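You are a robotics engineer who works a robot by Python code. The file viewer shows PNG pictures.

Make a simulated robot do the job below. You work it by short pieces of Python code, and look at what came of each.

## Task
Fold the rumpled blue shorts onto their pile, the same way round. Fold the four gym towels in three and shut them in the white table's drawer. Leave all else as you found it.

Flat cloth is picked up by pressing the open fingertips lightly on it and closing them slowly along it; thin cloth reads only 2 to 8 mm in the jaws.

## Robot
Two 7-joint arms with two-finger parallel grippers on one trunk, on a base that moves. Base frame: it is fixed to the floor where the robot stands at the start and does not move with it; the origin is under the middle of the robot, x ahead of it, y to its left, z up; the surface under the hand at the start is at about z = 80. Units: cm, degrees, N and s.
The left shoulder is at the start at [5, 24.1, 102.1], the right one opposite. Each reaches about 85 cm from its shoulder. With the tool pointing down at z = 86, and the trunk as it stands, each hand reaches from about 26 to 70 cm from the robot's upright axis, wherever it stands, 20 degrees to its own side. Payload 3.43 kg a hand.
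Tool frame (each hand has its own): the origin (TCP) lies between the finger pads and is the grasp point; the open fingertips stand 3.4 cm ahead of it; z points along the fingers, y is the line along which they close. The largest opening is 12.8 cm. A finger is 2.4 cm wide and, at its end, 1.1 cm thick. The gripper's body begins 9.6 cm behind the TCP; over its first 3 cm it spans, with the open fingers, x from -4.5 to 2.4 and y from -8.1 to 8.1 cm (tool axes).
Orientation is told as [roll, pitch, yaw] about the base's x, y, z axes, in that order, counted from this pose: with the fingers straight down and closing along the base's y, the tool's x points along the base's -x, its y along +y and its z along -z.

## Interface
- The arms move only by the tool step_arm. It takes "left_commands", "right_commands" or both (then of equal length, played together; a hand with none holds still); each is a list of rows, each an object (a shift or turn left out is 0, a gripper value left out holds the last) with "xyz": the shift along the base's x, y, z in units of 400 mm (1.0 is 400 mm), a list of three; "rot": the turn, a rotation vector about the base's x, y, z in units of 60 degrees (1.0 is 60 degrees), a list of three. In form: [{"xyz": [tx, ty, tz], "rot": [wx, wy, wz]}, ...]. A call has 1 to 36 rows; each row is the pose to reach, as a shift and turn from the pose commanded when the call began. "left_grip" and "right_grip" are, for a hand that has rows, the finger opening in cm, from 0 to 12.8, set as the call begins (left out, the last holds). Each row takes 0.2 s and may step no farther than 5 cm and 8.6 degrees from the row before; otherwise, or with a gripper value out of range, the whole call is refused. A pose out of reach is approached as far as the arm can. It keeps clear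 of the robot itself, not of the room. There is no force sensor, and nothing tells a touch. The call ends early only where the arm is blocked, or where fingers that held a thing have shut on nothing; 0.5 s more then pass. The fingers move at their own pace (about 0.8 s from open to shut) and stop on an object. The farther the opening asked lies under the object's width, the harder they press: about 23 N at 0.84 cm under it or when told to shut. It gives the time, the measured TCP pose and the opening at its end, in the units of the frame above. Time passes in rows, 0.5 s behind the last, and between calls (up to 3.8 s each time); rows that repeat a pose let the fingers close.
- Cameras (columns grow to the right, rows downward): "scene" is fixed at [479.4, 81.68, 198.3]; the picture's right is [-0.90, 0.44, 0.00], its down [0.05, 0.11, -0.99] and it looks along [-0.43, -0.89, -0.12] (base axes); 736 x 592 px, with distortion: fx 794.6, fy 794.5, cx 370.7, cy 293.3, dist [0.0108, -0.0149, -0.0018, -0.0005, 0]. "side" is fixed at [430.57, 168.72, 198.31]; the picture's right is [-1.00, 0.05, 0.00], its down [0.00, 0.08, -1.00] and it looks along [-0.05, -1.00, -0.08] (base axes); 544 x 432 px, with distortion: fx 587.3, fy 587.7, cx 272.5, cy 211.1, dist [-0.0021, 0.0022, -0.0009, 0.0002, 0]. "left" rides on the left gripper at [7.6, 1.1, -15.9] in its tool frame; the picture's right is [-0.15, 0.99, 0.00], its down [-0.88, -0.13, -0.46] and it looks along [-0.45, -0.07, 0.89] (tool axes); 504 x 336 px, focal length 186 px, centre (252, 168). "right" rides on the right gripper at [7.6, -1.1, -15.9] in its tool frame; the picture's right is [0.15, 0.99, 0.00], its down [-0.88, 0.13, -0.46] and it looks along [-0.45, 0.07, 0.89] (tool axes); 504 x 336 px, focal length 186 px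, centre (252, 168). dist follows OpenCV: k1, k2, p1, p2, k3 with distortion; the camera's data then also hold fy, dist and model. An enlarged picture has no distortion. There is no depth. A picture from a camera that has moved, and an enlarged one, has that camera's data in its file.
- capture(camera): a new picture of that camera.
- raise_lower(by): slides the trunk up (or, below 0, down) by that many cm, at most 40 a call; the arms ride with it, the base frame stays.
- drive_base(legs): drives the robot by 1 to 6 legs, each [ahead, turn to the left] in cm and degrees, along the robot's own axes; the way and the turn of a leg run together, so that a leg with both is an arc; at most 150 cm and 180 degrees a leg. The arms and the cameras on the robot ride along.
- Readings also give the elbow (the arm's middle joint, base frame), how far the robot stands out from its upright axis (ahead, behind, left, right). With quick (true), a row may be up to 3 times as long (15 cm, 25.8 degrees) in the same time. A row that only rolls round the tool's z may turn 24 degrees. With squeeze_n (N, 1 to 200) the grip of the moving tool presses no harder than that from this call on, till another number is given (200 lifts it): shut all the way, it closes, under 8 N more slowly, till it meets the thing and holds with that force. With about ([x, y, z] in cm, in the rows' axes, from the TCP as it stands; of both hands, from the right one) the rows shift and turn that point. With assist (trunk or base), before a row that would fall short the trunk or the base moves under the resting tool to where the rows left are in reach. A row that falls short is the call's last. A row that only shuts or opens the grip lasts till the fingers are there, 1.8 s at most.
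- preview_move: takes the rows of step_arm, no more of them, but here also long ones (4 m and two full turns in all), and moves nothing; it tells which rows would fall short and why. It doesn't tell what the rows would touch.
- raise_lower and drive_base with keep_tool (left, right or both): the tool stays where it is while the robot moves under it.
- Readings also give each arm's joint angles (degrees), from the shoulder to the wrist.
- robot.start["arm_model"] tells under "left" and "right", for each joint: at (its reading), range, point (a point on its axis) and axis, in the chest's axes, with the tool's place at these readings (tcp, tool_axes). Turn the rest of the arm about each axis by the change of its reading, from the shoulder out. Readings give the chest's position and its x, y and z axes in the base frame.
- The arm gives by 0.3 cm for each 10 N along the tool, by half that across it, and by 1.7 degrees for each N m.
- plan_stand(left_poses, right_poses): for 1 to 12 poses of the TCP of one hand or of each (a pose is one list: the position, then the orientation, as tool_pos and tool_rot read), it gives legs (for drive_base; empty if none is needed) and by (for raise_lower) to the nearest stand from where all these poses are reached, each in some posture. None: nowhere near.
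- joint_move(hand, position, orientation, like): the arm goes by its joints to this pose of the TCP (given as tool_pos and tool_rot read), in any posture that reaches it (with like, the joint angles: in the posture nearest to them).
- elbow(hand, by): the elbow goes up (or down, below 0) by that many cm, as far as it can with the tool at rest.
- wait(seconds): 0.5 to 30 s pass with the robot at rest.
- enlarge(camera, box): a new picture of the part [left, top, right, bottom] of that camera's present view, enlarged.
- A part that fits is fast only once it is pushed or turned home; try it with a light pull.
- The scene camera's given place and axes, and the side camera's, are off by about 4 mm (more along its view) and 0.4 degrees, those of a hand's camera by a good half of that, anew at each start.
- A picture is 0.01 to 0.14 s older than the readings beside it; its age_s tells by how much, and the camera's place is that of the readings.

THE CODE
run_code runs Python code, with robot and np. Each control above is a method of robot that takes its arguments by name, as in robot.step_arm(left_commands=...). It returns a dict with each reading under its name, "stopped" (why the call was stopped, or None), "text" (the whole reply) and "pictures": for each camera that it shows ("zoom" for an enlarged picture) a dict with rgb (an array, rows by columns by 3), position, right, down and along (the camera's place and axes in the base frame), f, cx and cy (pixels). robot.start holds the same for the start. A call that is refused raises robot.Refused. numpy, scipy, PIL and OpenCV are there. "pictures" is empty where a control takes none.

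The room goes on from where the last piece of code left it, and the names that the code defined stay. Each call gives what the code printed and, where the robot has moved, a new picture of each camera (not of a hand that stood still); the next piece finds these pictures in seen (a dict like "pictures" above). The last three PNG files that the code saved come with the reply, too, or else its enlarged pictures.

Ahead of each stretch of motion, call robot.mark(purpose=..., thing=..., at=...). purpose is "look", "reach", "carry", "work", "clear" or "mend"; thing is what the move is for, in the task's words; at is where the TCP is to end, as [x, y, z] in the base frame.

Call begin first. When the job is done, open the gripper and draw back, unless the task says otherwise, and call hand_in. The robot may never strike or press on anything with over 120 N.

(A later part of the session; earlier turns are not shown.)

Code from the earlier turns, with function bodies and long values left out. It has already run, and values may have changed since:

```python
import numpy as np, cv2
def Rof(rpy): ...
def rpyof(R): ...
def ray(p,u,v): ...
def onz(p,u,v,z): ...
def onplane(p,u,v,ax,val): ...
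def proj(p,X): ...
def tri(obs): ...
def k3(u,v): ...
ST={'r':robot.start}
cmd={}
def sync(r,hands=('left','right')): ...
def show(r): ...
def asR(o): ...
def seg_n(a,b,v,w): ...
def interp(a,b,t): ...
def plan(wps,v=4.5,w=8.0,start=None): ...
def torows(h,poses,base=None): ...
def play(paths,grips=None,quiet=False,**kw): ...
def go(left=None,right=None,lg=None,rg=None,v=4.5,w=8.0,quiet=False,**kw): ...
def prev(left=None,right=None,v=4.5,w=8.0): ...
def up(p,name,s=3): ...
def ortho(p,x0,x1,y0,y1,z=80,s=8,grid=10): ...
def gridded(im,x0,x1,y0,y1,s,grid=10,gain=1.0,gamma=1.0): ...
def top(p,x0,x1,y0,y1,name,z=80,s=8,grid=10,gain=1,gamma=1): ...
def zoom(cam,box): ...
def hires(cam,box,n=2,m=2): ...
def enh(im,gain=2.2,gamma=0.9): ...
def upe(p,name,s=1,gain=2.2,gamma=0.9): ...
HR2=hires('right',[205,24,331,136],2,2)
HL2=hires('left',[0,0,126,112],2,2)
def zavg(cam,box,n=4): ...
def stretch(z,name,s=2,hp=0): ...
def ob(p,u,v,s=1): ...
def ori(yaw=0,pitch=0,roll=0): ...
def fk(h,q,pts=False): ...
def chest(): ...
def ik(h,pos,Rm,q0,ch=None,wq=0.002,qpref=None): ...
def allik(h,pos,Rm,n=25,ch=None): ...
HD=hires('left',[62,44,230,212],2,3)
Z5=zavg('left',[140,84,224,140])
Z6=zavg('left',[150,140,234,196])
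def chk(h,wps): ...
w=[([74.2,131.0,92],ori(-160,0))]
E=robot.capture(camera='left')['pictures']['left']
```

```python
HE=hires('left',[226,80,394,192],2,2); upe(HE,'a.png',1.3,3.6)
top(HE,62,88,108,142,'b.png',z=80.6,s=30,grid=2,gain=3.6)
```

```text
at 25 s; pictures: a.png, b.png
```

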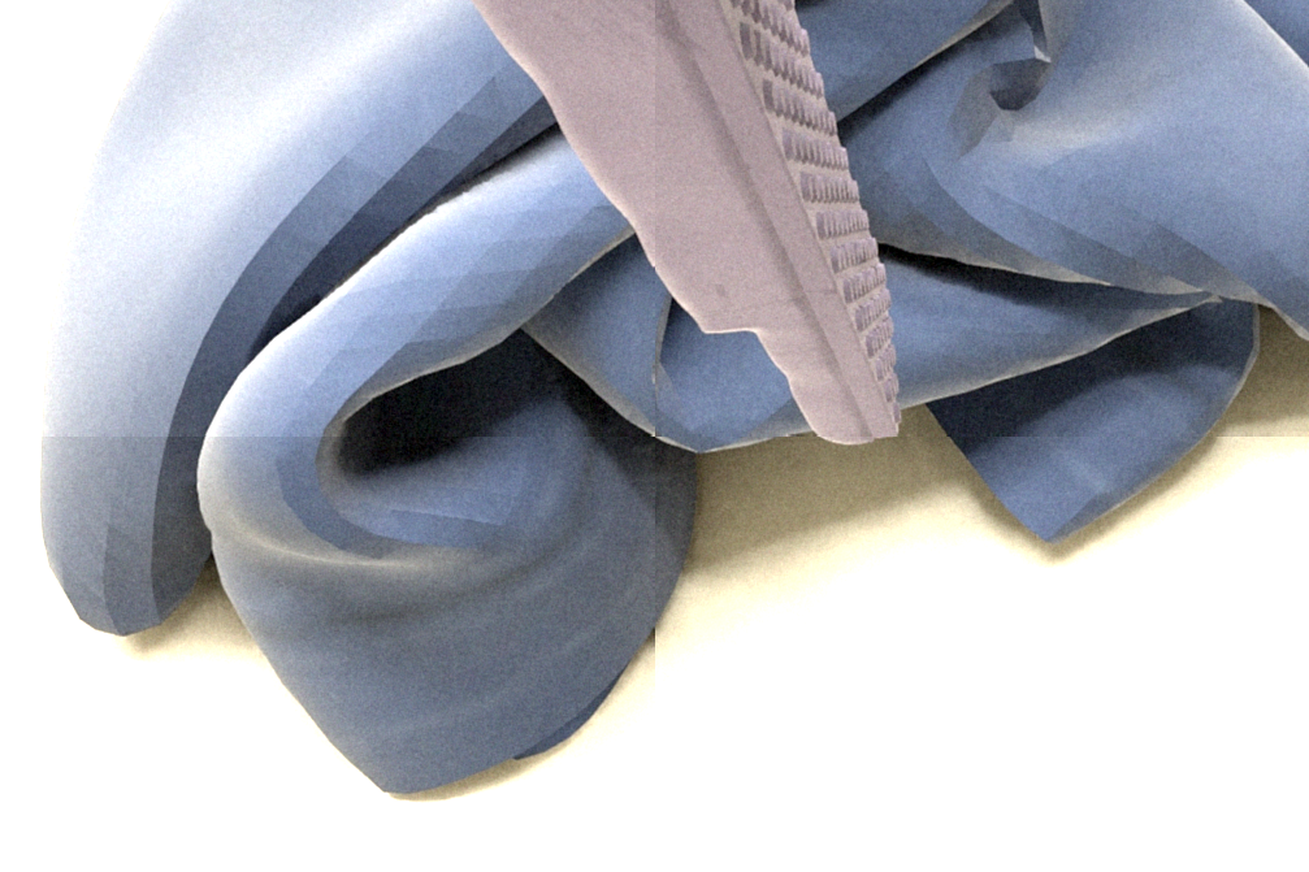

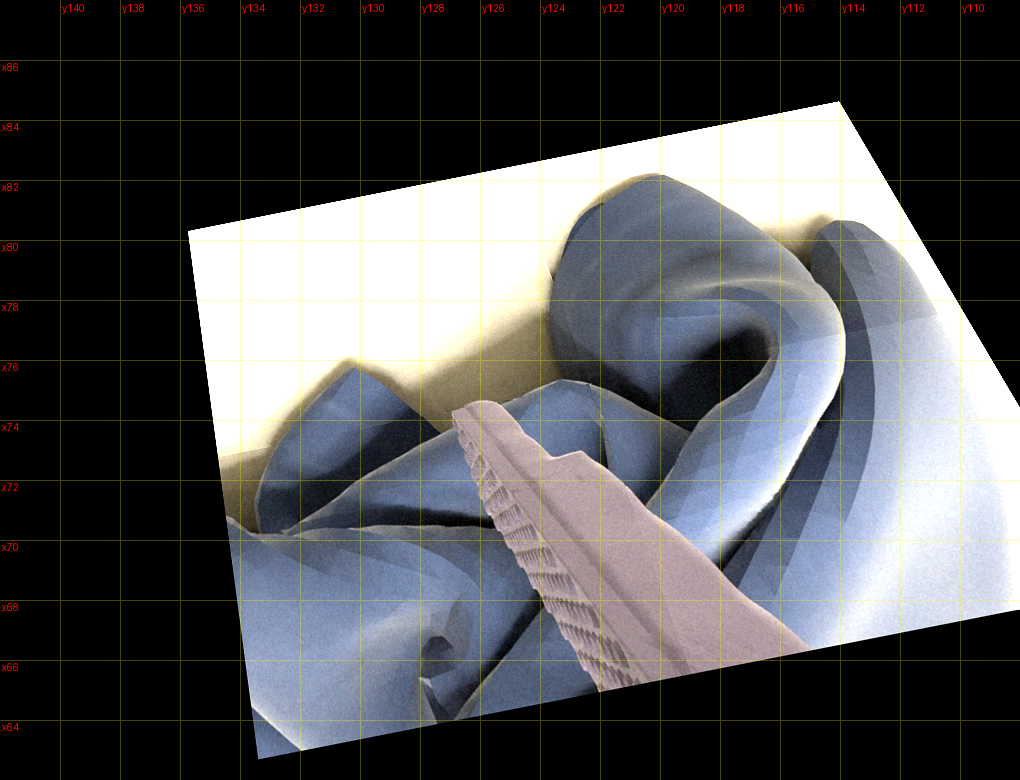

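```python
r=go(left=[([74.2,131.1,86],ori(-153,0),3),([73.9,130.95,83.25],ori(-153,0),1.0)],lg=5.8)
print(cmd['left'][0])
Z=zoom('left',[190,110,316,194]); upe(Z,'a.png',2,3.5)
```

```text
left [73.89, 130.96, 83.43] [0.1, -0.3, -153.2] w 5.74 elb [49.2, 147.9, 109.4] q [85.1, 12.1, -90.7, 51.4, 87.6, -85.8, -115.1]
right [59.21, 119.44, 126.05] [0.1, -22.1, 1.3] w 12.81 elb [40.7, 93.8, 135.0] q [137.5, 5.7, -87.4, 66.3, -68.2, 104.2, -116.1]
t 26.8 base [14.3, 118.43, 1.2] chest [14.23, 118.49, 112.0] stopped None
[ 73.9  130.95  83.25]
at 27 s; pictures: scene, left, side, a.png
```

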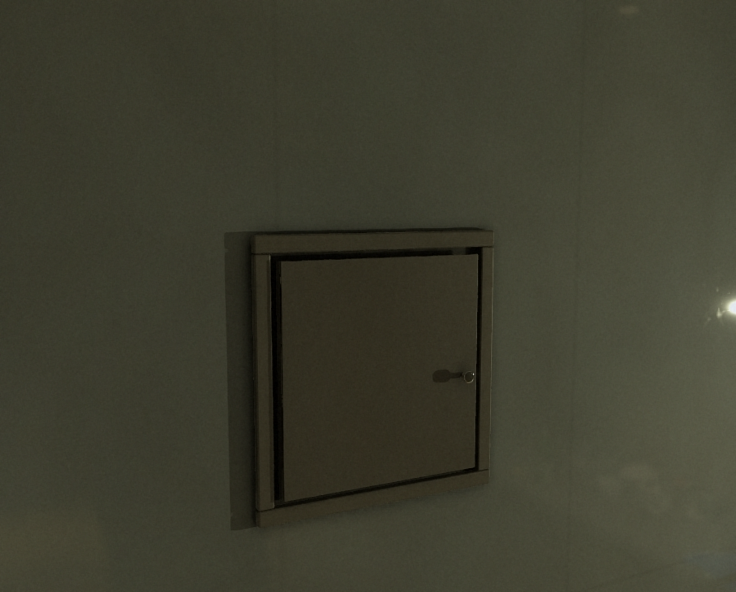

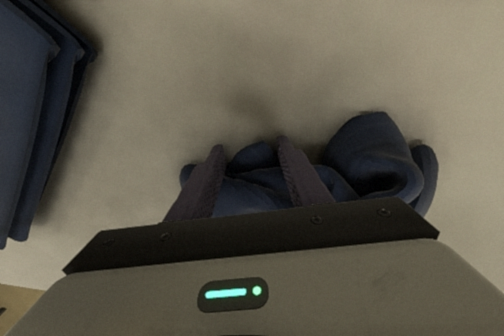

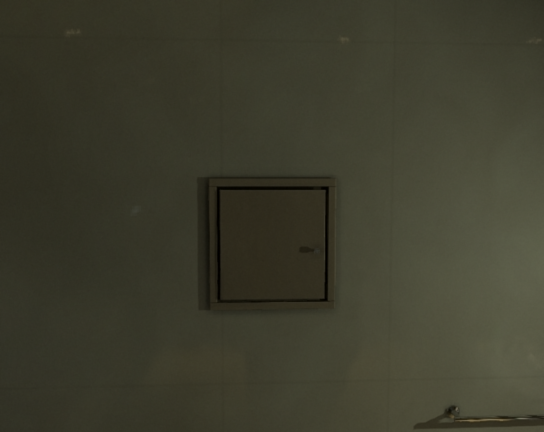

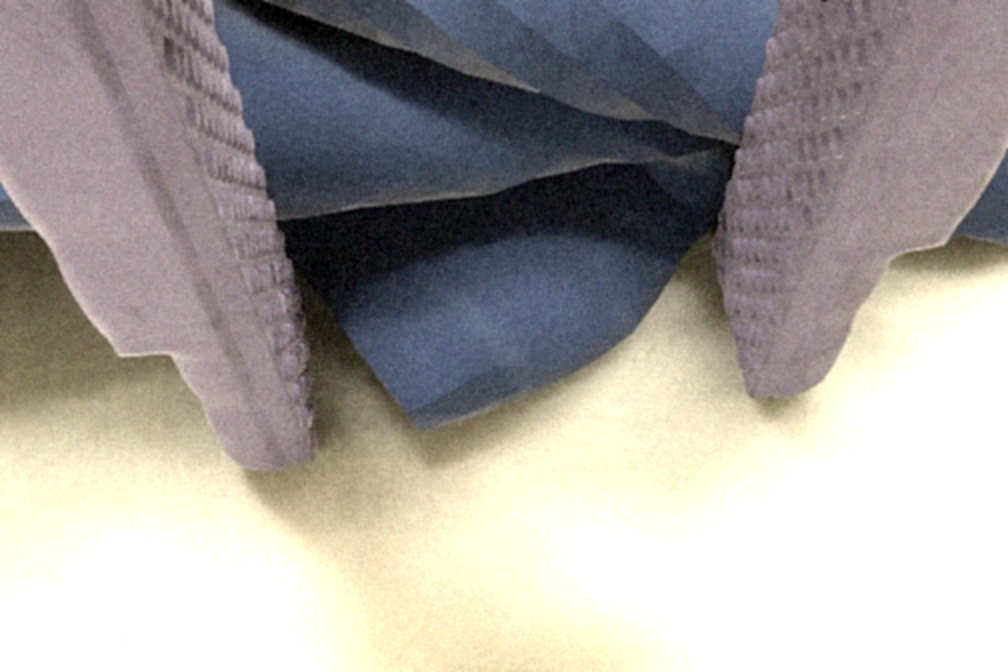

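```python
def hold(hands,n=1): return {h:[cmd[h]]*n for h in hands}
r=play(hold(['left'],1),{'left':0},squeeze_n=30)
Z=zoom('left',[190,110,316,194]); upe(Z,'a.png',2,3.5)
```

```text
left [73.84, 130.93, 83.3] [0.0, -0.2, -153.1] w 0.49 elb [49.2, 147.9, 109.3] q [85.0, 12.1, -90.6, 51.6, 87.4, -85.7, -114.8]
right [59.22, 119.44, 126.04] [0.1, -22.1, 1.3] w 12.81 elb [40.7, 93.8, 134.9] q [137.5, 5.7, -87.4, 66.3, -68.2, 104.2, -116.1]
t 29.7 base [14.3, 118.43, 1.2] chest [14.24, 118.49, 111.99] stopped None
at 30 s; pictures: scene, left, side, a.png
```

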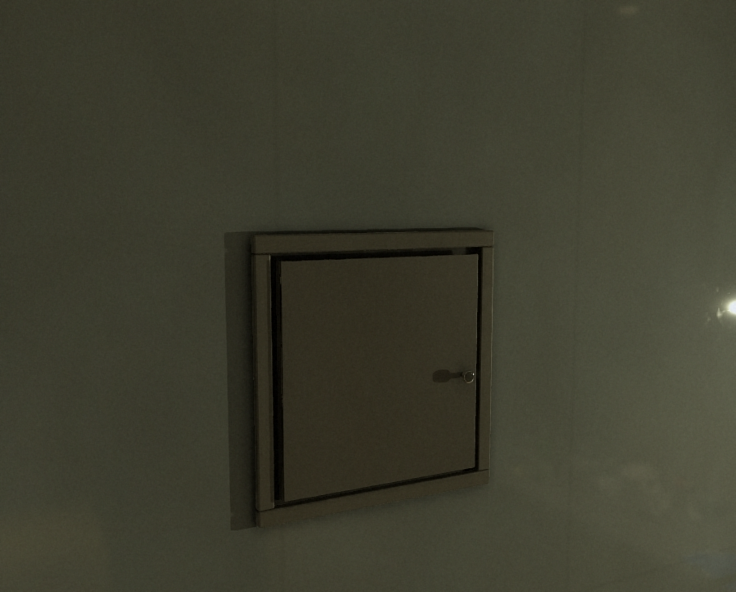

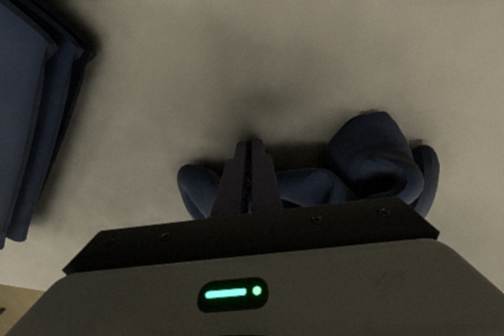

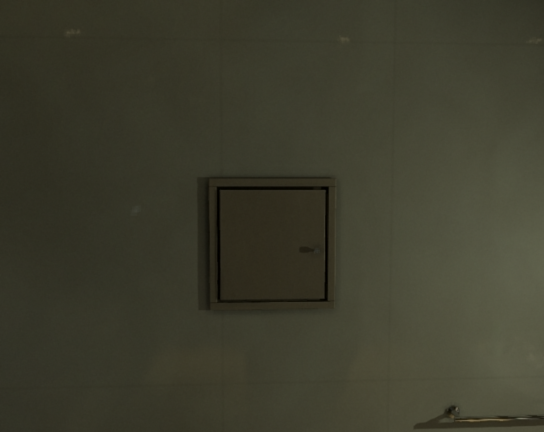

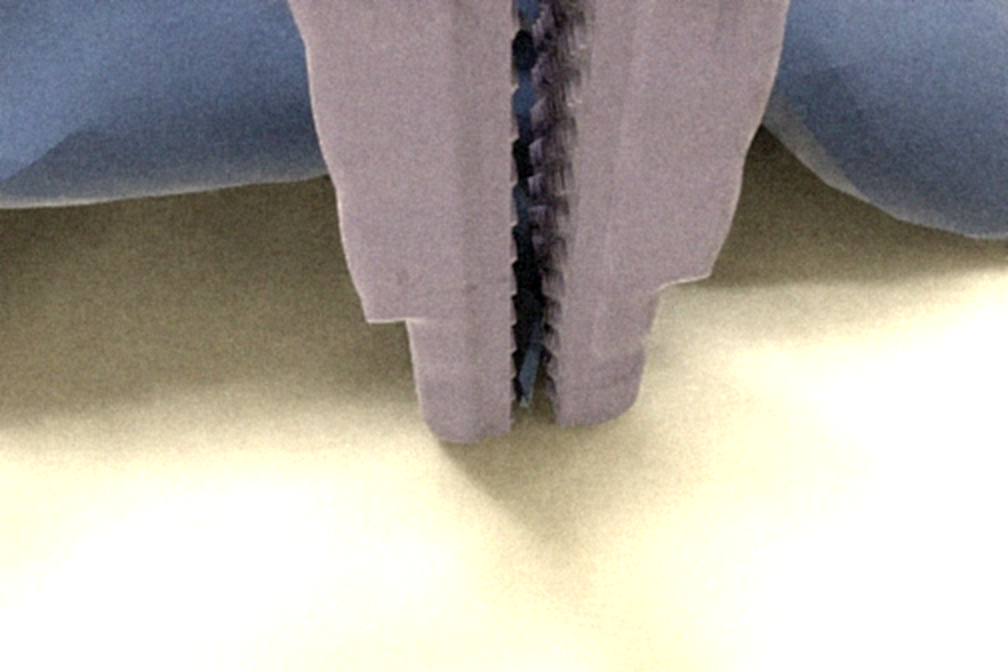

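```python
robot.mark(purpose='reach',thing='rumpled blue shorts (right waist corner)',at=[80.4,120,83.3])
wl=[([74.5,132.5,85],ori(-142,0,-3),1.5),([75,137.5,86.5],ori(-115,0,-12),1.5)]
wr=[([68,114,113],ori(0,-15)),([77,117,100],ori(0,-13))]
chk('left',wl);chk('right',wr)
rr=prev(left=wl,right=wr)
if 'every row' in rr['text']:
    r=go(left=wl,right=wr,rg=8.0,squeeze_n=200)
    F={h:robot.capture(camera=h)['pictures'][h] for h in ('left','right')}
    upe(F['left'],'a.png',2.5,2.0);upe(F['right'],'b.png',2.5,2.4)
```

```text
left [ 74.5 132.5  85. ] [  86.   15.  -89.   52.   89.  -86. -107.] 0.0 [ 49. 150. 110.]
left [ 75.  137.5  86.5] [ 85.  24. -84.  53.  95. -85. -88.] 0.0 [ 47. 154. 110.]
right [ 68 114 113] [ 122.   14.  -95.   70.  -74.   95. -122.] 0.0 [ 46.  90. 128.]
right [ 77 117 100] [ 107.    1. -101.   46.  -80.   85. -134.] 0.0 [ 50.  97. 120.]
every row is in reach
left [75.05, 137.63, 86.48] [5.2, -11.0, -115.6] w 0.46 elb [47.4, 154.4, 109.6] q [84.7, 24.5, -83.6, 52.9, 94.6, -85.0, -88.7]
right [76.98, 116.99, 100.0] [0.1, -13.0, -0.2] w 7.98 elb [49.71, 96.6, 120.1] q [105.7, 0.9, -99.2, 46.7, -81.9, 85.4, -133.4]
t 32.5 base [14.3, 118.43, 1.2] chest [14.26, 118.5, 112.0] stopped None
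at 33 s; pictures: scene, right, left, side, a.png, b.png
```

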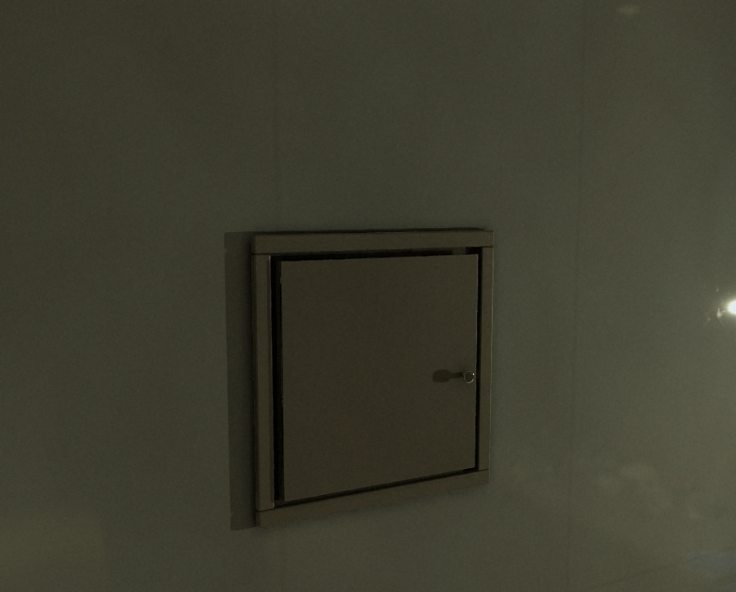

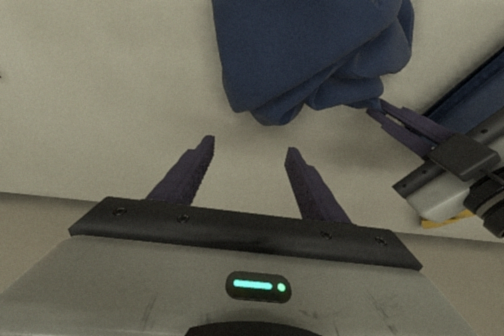

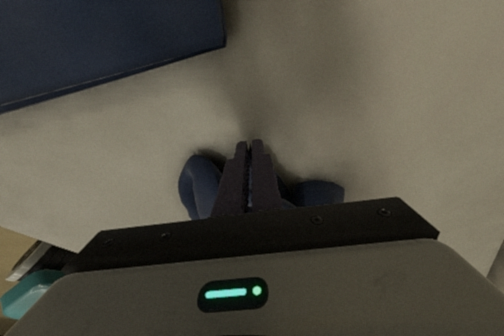

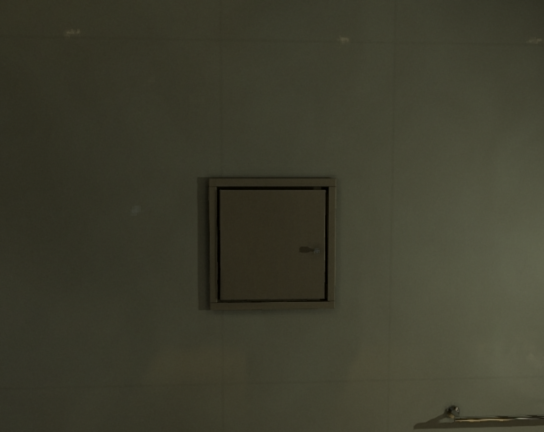

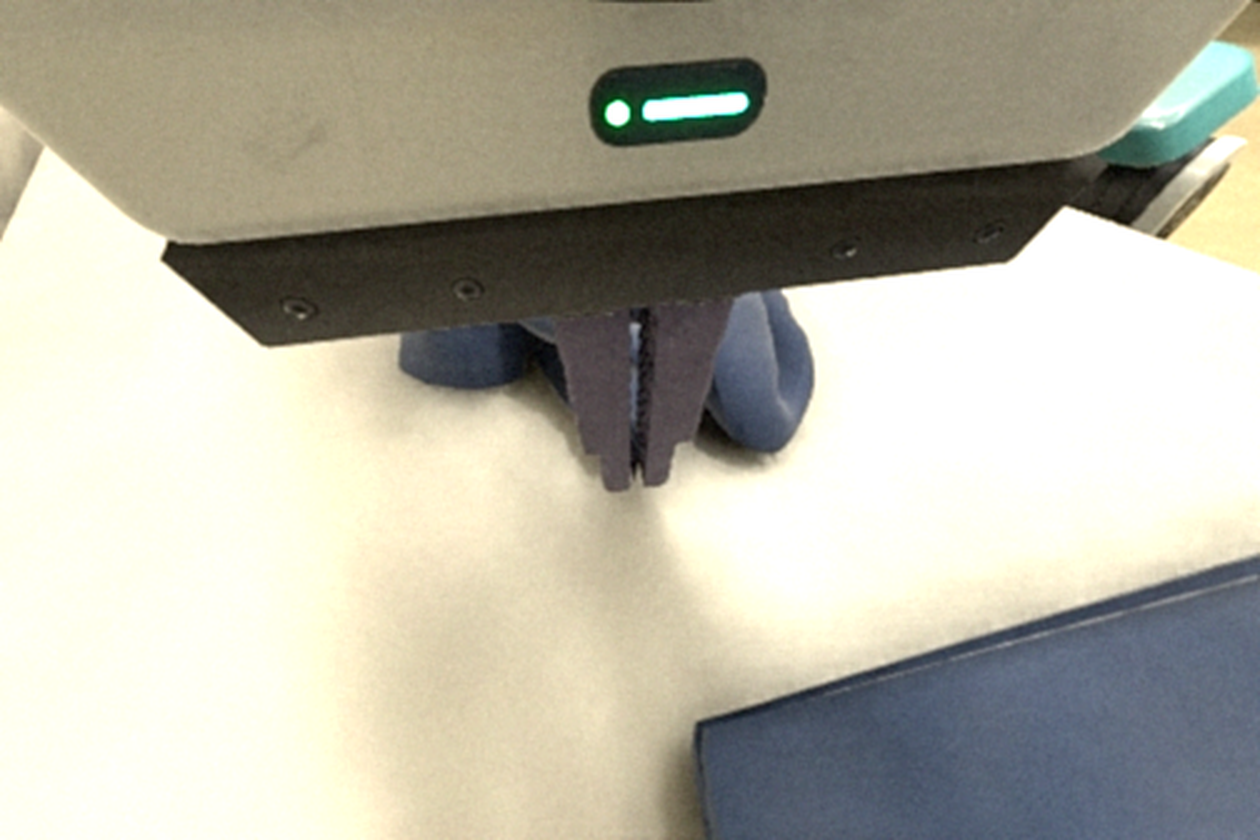

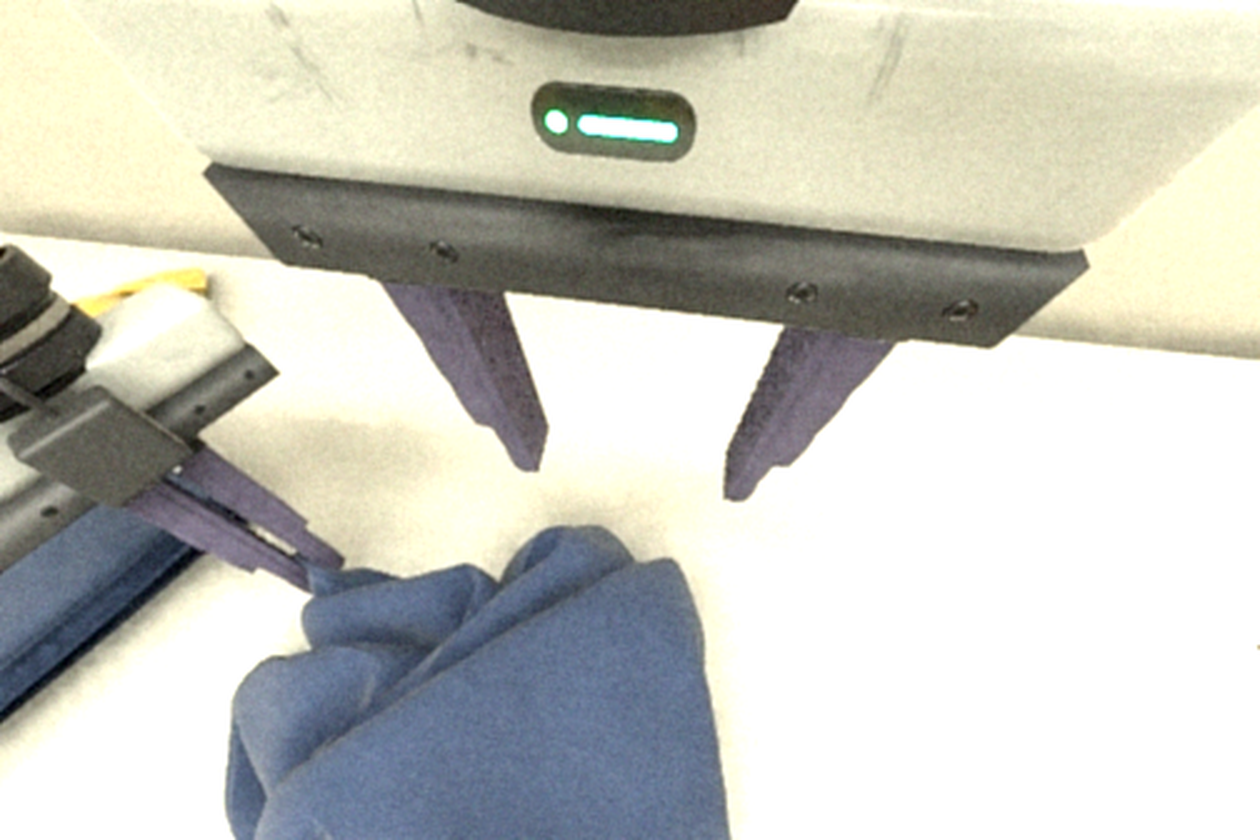

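```python
r=robot.drive_base(legs=[[5,0]],keep_tool='both'); sync(r); show(r); print(r['stands out'])
HF=hires('left',[270,160,354,216],1,1); upe(HF,'a.png',2,3.6)
HG=hires('right',[220,84,346,140],2,1); upe(HG,'b.png',1.6,3.0)
top(HF,70,88,110,134,'c.png',z=80.5,s=36,grid=2,gain=3.6)
```

```text
left [74.93, 137.64, 86.54] [5.2, -11.0, -115.6] w 0.46 elb [49.9, 159.2, 109.1] q [83.2, 34.2, -83.0, 73.2, 93.5, -84.1, -78.2]
right [76.91, 116.98, 100.02] [0.1, -13.1, -0.2] w 7.98 elb [54.1, 92.5, 121.9] q [109.2, 8.6, -100.4, 66.9, -80.7, 83.9, -121.4]
t 34.3 base [18.82, 118.24, 1.2] chest [19.16, 118.6, 112.01] stopped None
[63.0, 28.0, 46.0, 34.0]
at 34 s; pictures: scene, side, a.png, b.png, c.png
```

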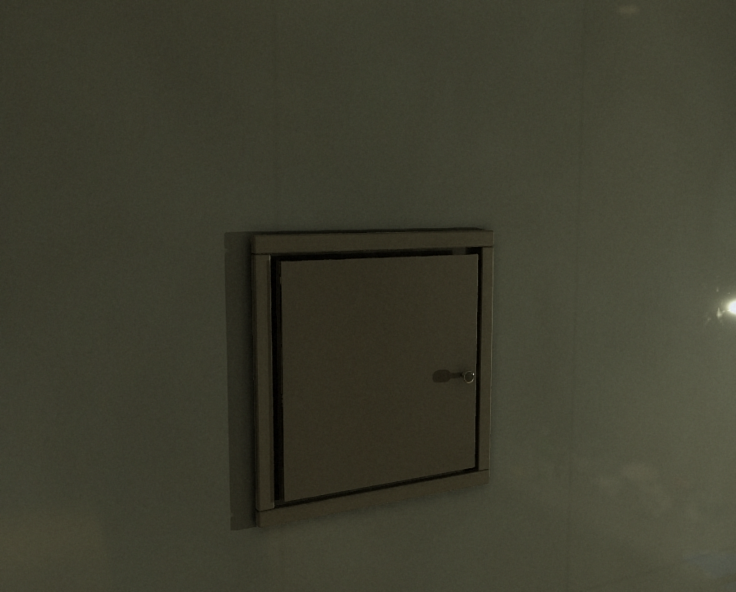

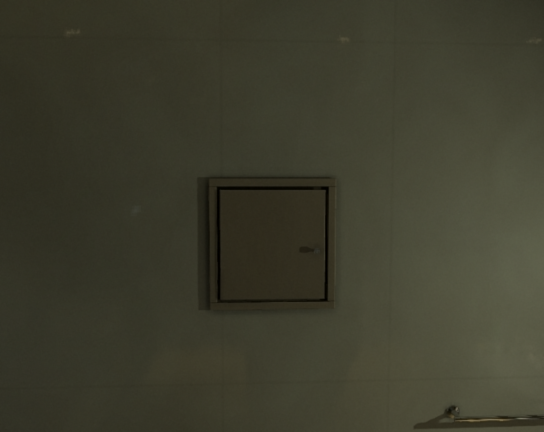

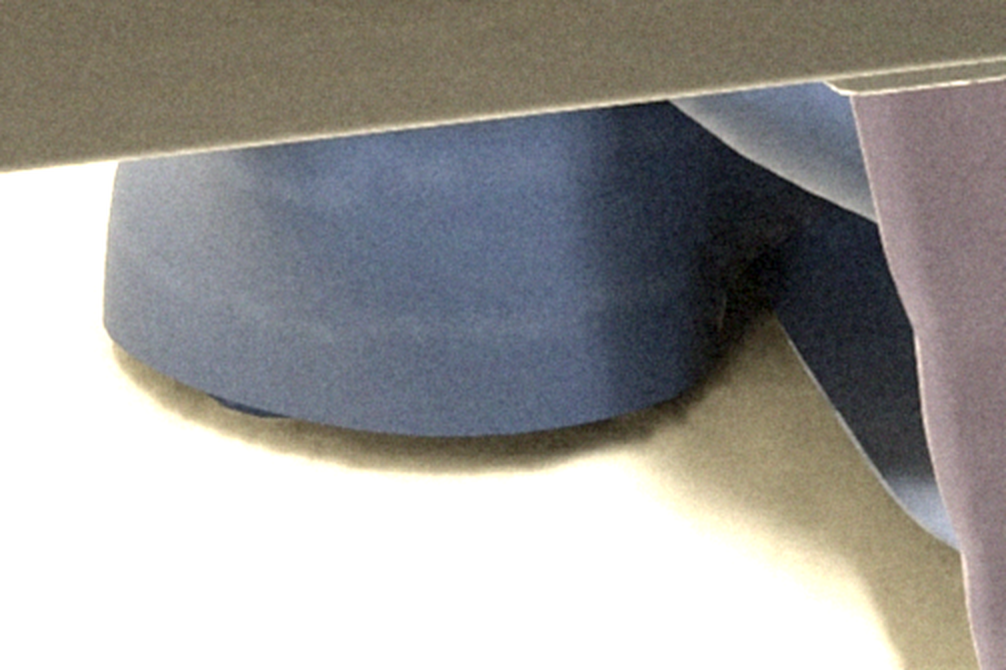

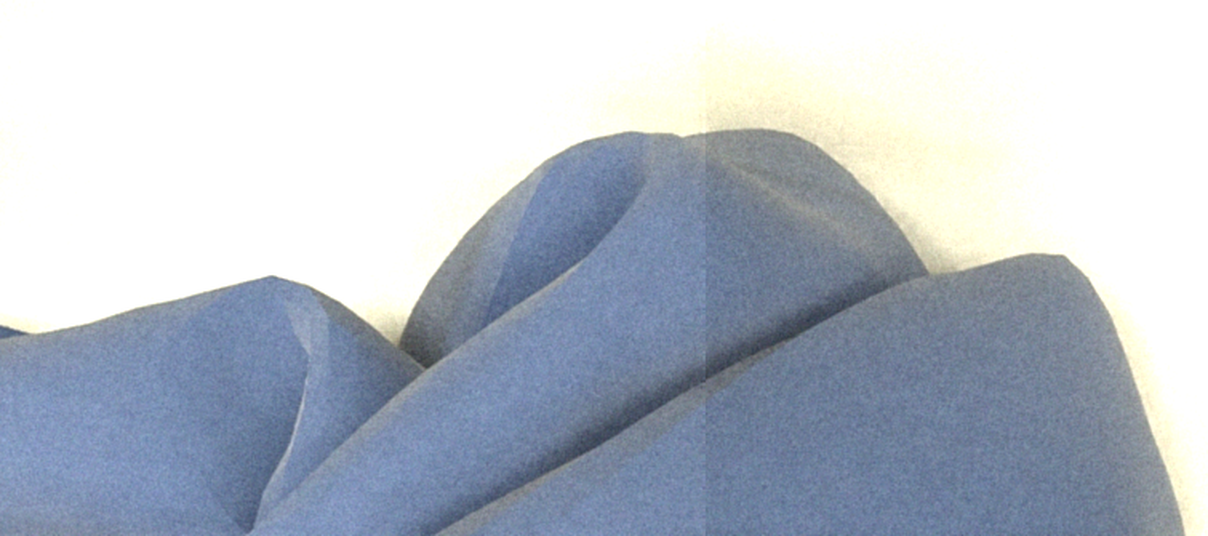

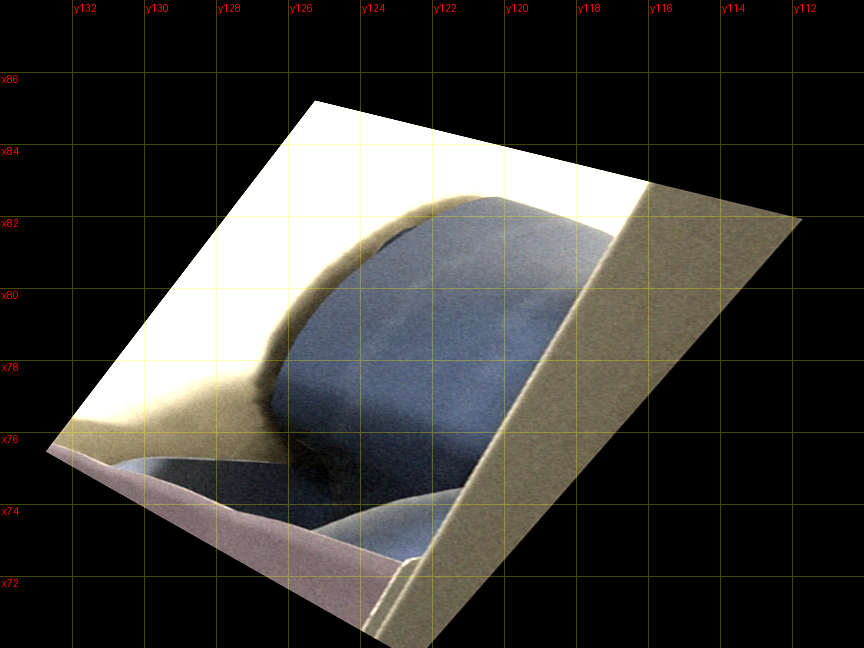

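```python
wr=[([81.6,120.8,92],ori(0,-9)),([81.2,120.9,86],ori(0,-7),3),([80.7,120.9,83.35],ori(0,-7),1.0)]
chk('right',wr)
rr=prev(right=wr)
if 'every row' in rr['text']:
    r=go(right=wr,rg=8.6)
    HF=hires('left',[270,150,396,234],1,1); upe(HF,'a.png',2,3.2)
    Z=zoom('right',[190,110,316,194]); upe(Z,'b.png',2,3.2)
```

```text
right [ 81.6 120.8  92. ] [  97.   -8. -102.   35.  -81.   82. -136.] 0.0 [ 55. 102. 116.]
right [ 81.2 120.9  86. ] [  91.  -10. -104.   31.  -82.   79. -138.] 0.0 [ 55. 102. 112.]
right [ 80.7  120.9   83.35] [  89.   -9. -105.   34.  -83.   76. -136.] 0.0 [ 55. 102. 111.]
every row is in reach
left [74.93, 137.65, 86.56] [5.2, -11.0, -115.6] w 0.46 elb [49.9, 159.2, 109.1] q [83.2, 34.2, -83.0, 73.1, 93.5, -84.1, -78.3]
right [80.7, 120.94, 83.52] [0.2, -7.3, -0.2] w 8.59 elb [54.9, 101.7, 111.1] q [89.2, -8.4, -104.4, 34.9, -83.7, 75.9, -135.0]
t 36.3 base [18.84, 118.25, 1.3] chest [19.14, 118.61, 112.02] stopped None
at 36 s; pictures: scene, right, side, a.png, b.png
```

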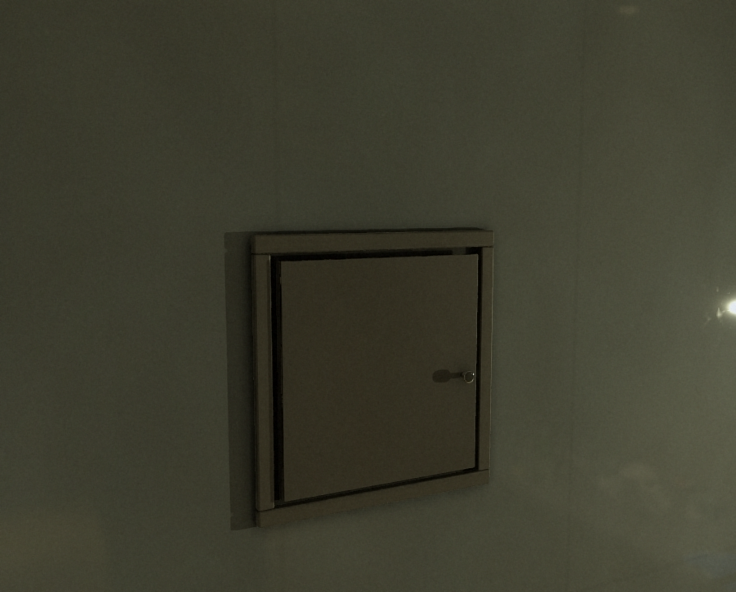

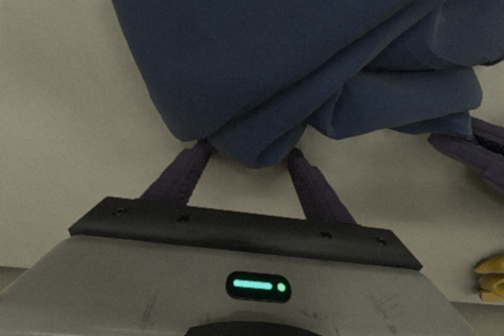

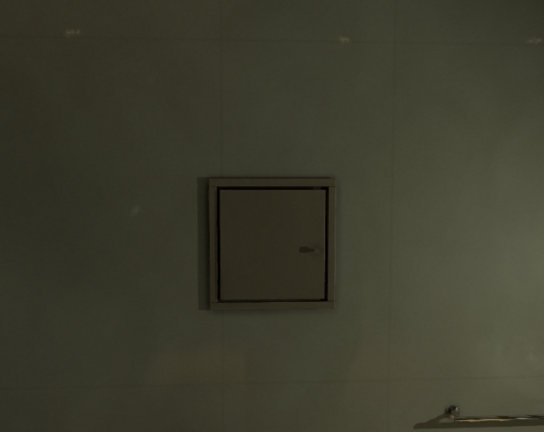

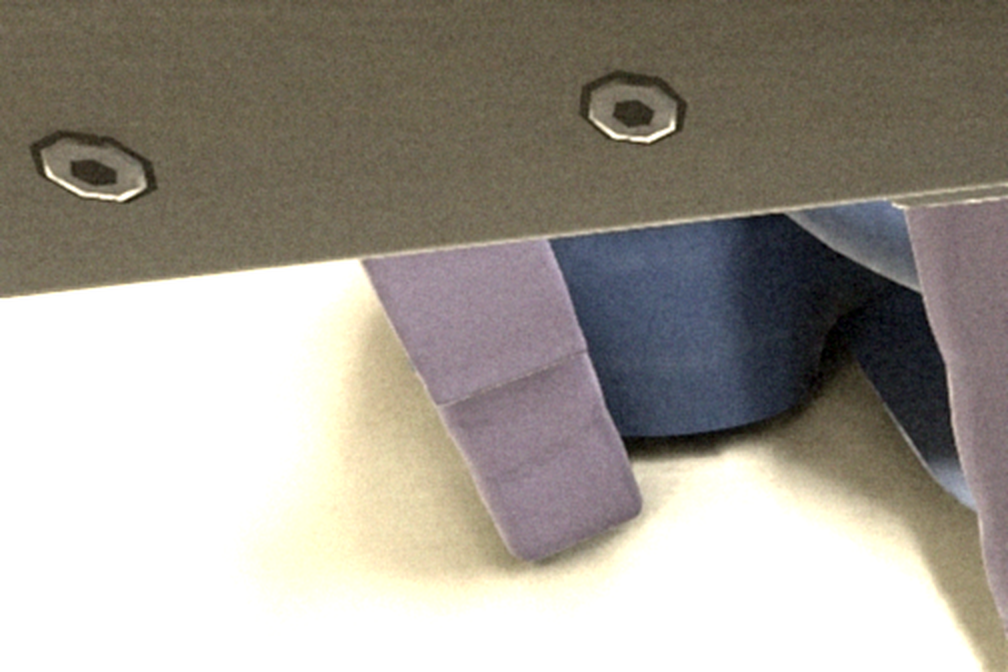

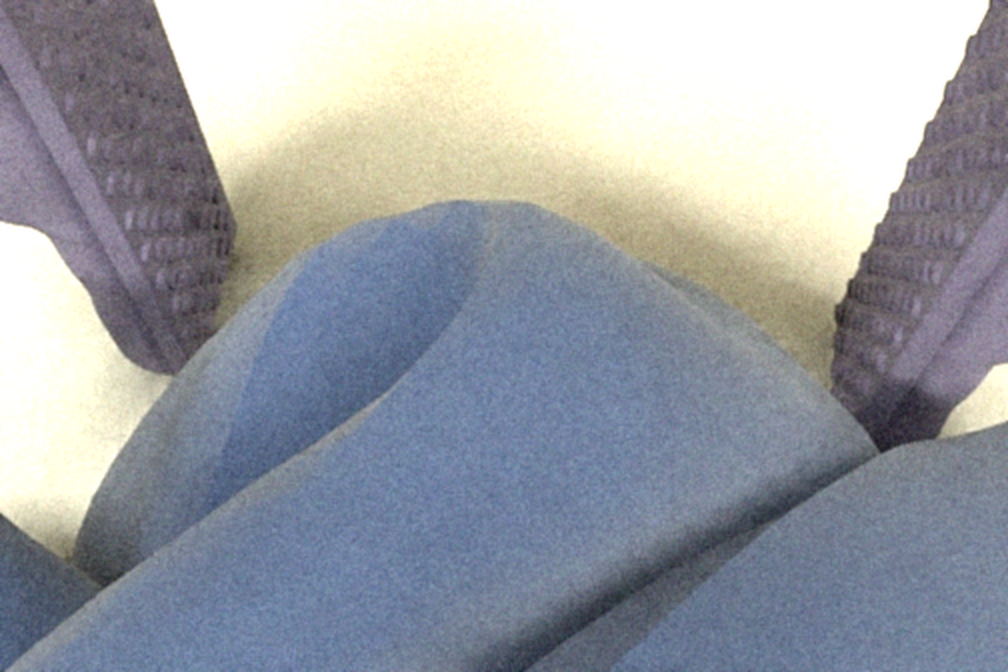

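```python
cmd['right']=(np.array([80.7,120.9,83.35]),cmd['right'][1])
r=play(hold(['right'],1),{'right':0},squeeze_n=30)
HF=hires('left',[270,150,396,234],1,1); upe(HF,'a.png',2,3.2)
Z=zoom('right',[190,110,316,194]); upe(Z,'b.png',2,3.2)
```

```text
left [74.92, 137.63, 86.57] [5.2, -11.0, -115.6] w 0.46 elb [49.9, 159.2, 109.1] q [83.2, 34.2, -83.0, 73.1, 93.4, -84.1, -78.3]
right [80.69, 120.84, 83.51] [-0.2, -6.9, -0.1] w 0.99 elb [54.8, 102.1, 111.0] q [89.0, -9.1, -104.4, 33.5, -83.6, 76.5, -135.8]
t 39.1 base [18.84, 118.25, 1.2] chest [19.13, 118.59, 112.01] stopped None
at 39 s; pictures: scene, right, side, a.png, b.png
```

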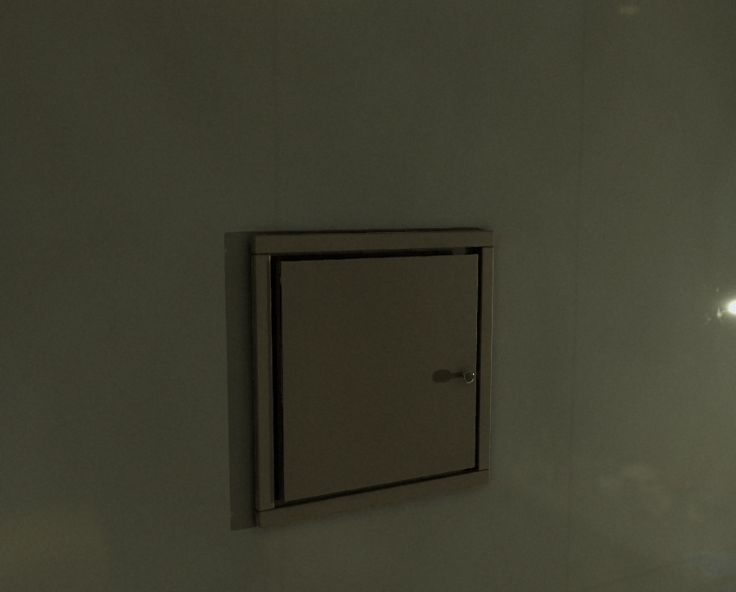

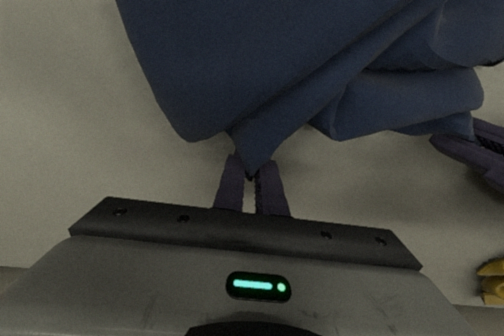

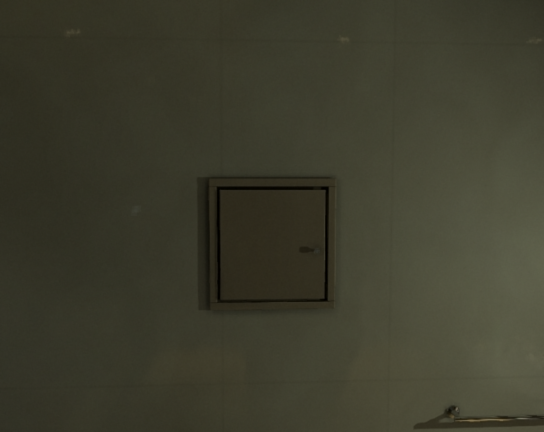

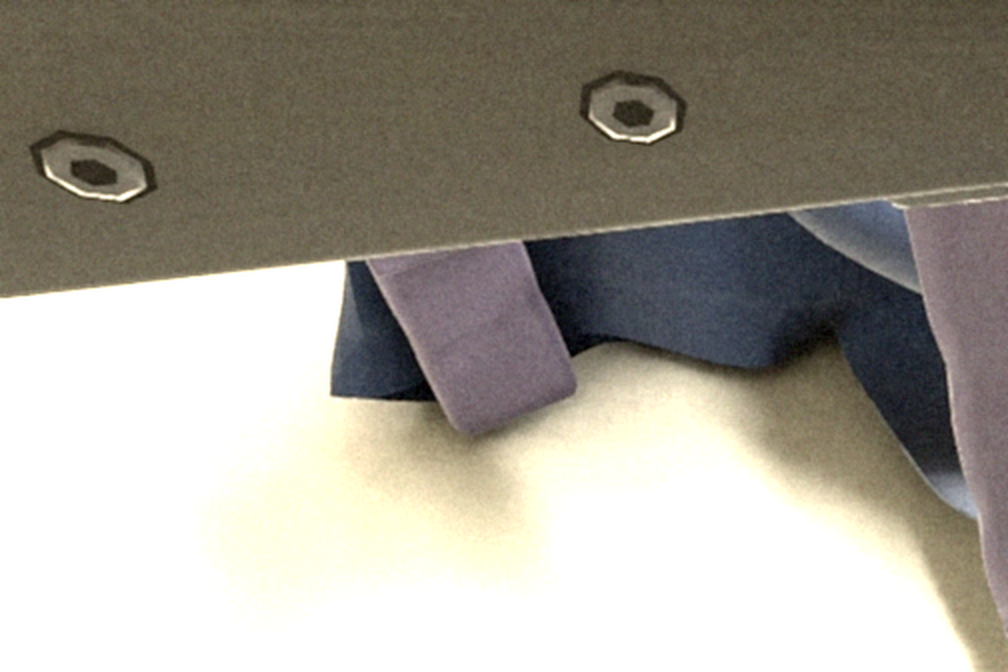

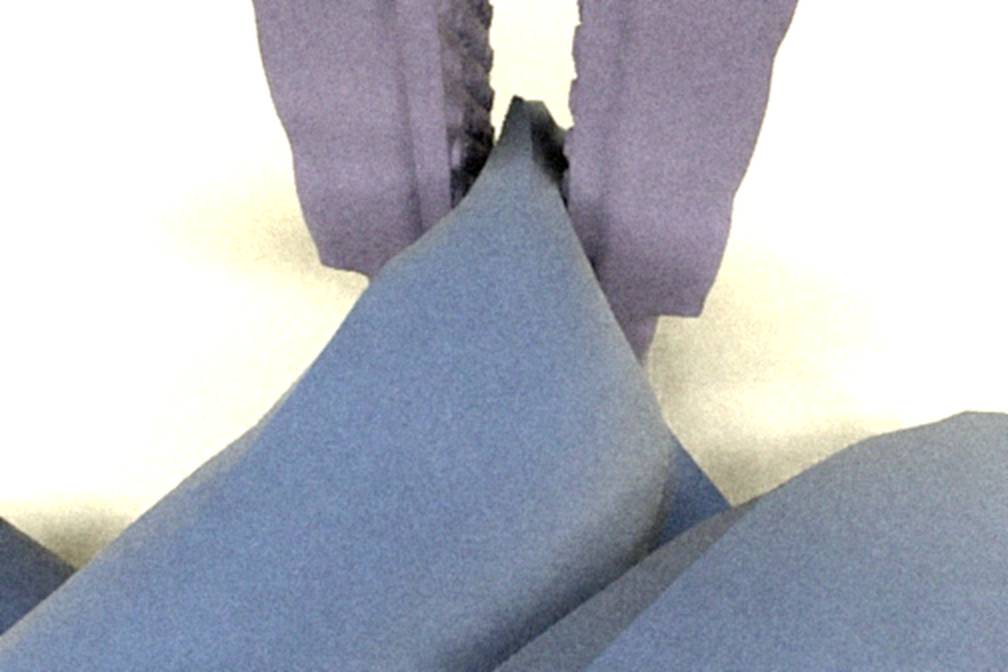

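```python
robot.mark(purpose='work',thing='rumpled blue shorts (lift open by the waistband)',at=[66,100,118])
wl=[([75,136,96],ori(-113,-12,-6),3),([72,131,108],ori(-110,-32),3.5),([66,127.5,120],ori(-110,-48),3.5)]
wr=[([78,115,95],ori(-12,-18),3),([72,106,108],ori(-30,-34),3.5),([66,100,120],ori(-40,-48),3.5)]
chk('left',wl);chk('right',wr)
rr=prev(left=wl,right=wr)
if 'every row' in rr['text']:
    r=go(left=wl,right=wr,squeeze_n=200)
    F={h:robot.capture(camera=h)['pictures'][h] for h in ('left','right')}
    upe(F['left'],'a.png',2.5,2.0);upe(F['right'],'b.png',2.5,2.4)
```

```text
left [ 75 136  96] [ 93.  35. -82.  86.  87. -88. -63.] 0.0 [ 50. 160. 114.]
left [ 72 131 108] [105.  32. -79. 103.  77. -94. -42.] 0.0 [ 50. 158. 120.]
left [ 66.  127.5 120. ] [ 119.   28.  -73.  111.   77. -102.  -31.] 0.0 [ 48. 156. 126.]
right [ 78 115  95] [ 105.   14. -103.   76.  -90.   77. -105.] 0.0 [ 54.  90. 119.]
right [ 72 106 108] [120.  37. -97. 108. -96.  83. -77.] 0.0 [ 48.  78. 125.]
right [ 66 100 120] [134.  50. -89. 120. -94.  91. -70.] 0.0 [ 41.  72. 127.]
every row is in reach
left [65.89, 126.71, 120.07] [46.4, 13.5, -105.0] w 0.46 elb [47.8, 156.0, 126.5] q [119.6, 27.6, -73.4, 111.6, 78.0, -100.3, -30.6]
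right [65.93, 100.7, 120.0] [36.4, -34.1, -50.9] w 0.65 elb [39.4, 72.4, 128.1] q [139.1, 50.0, -94.7, 120.1, -91.4, 85.8, -69.1]
t 42.7 base [18.84, 118.25, 1.3] chest [19.22, 118.61, 112.03] stopped None
at 43 s; pictures: scene, right, left, side, a.png, b.png
```

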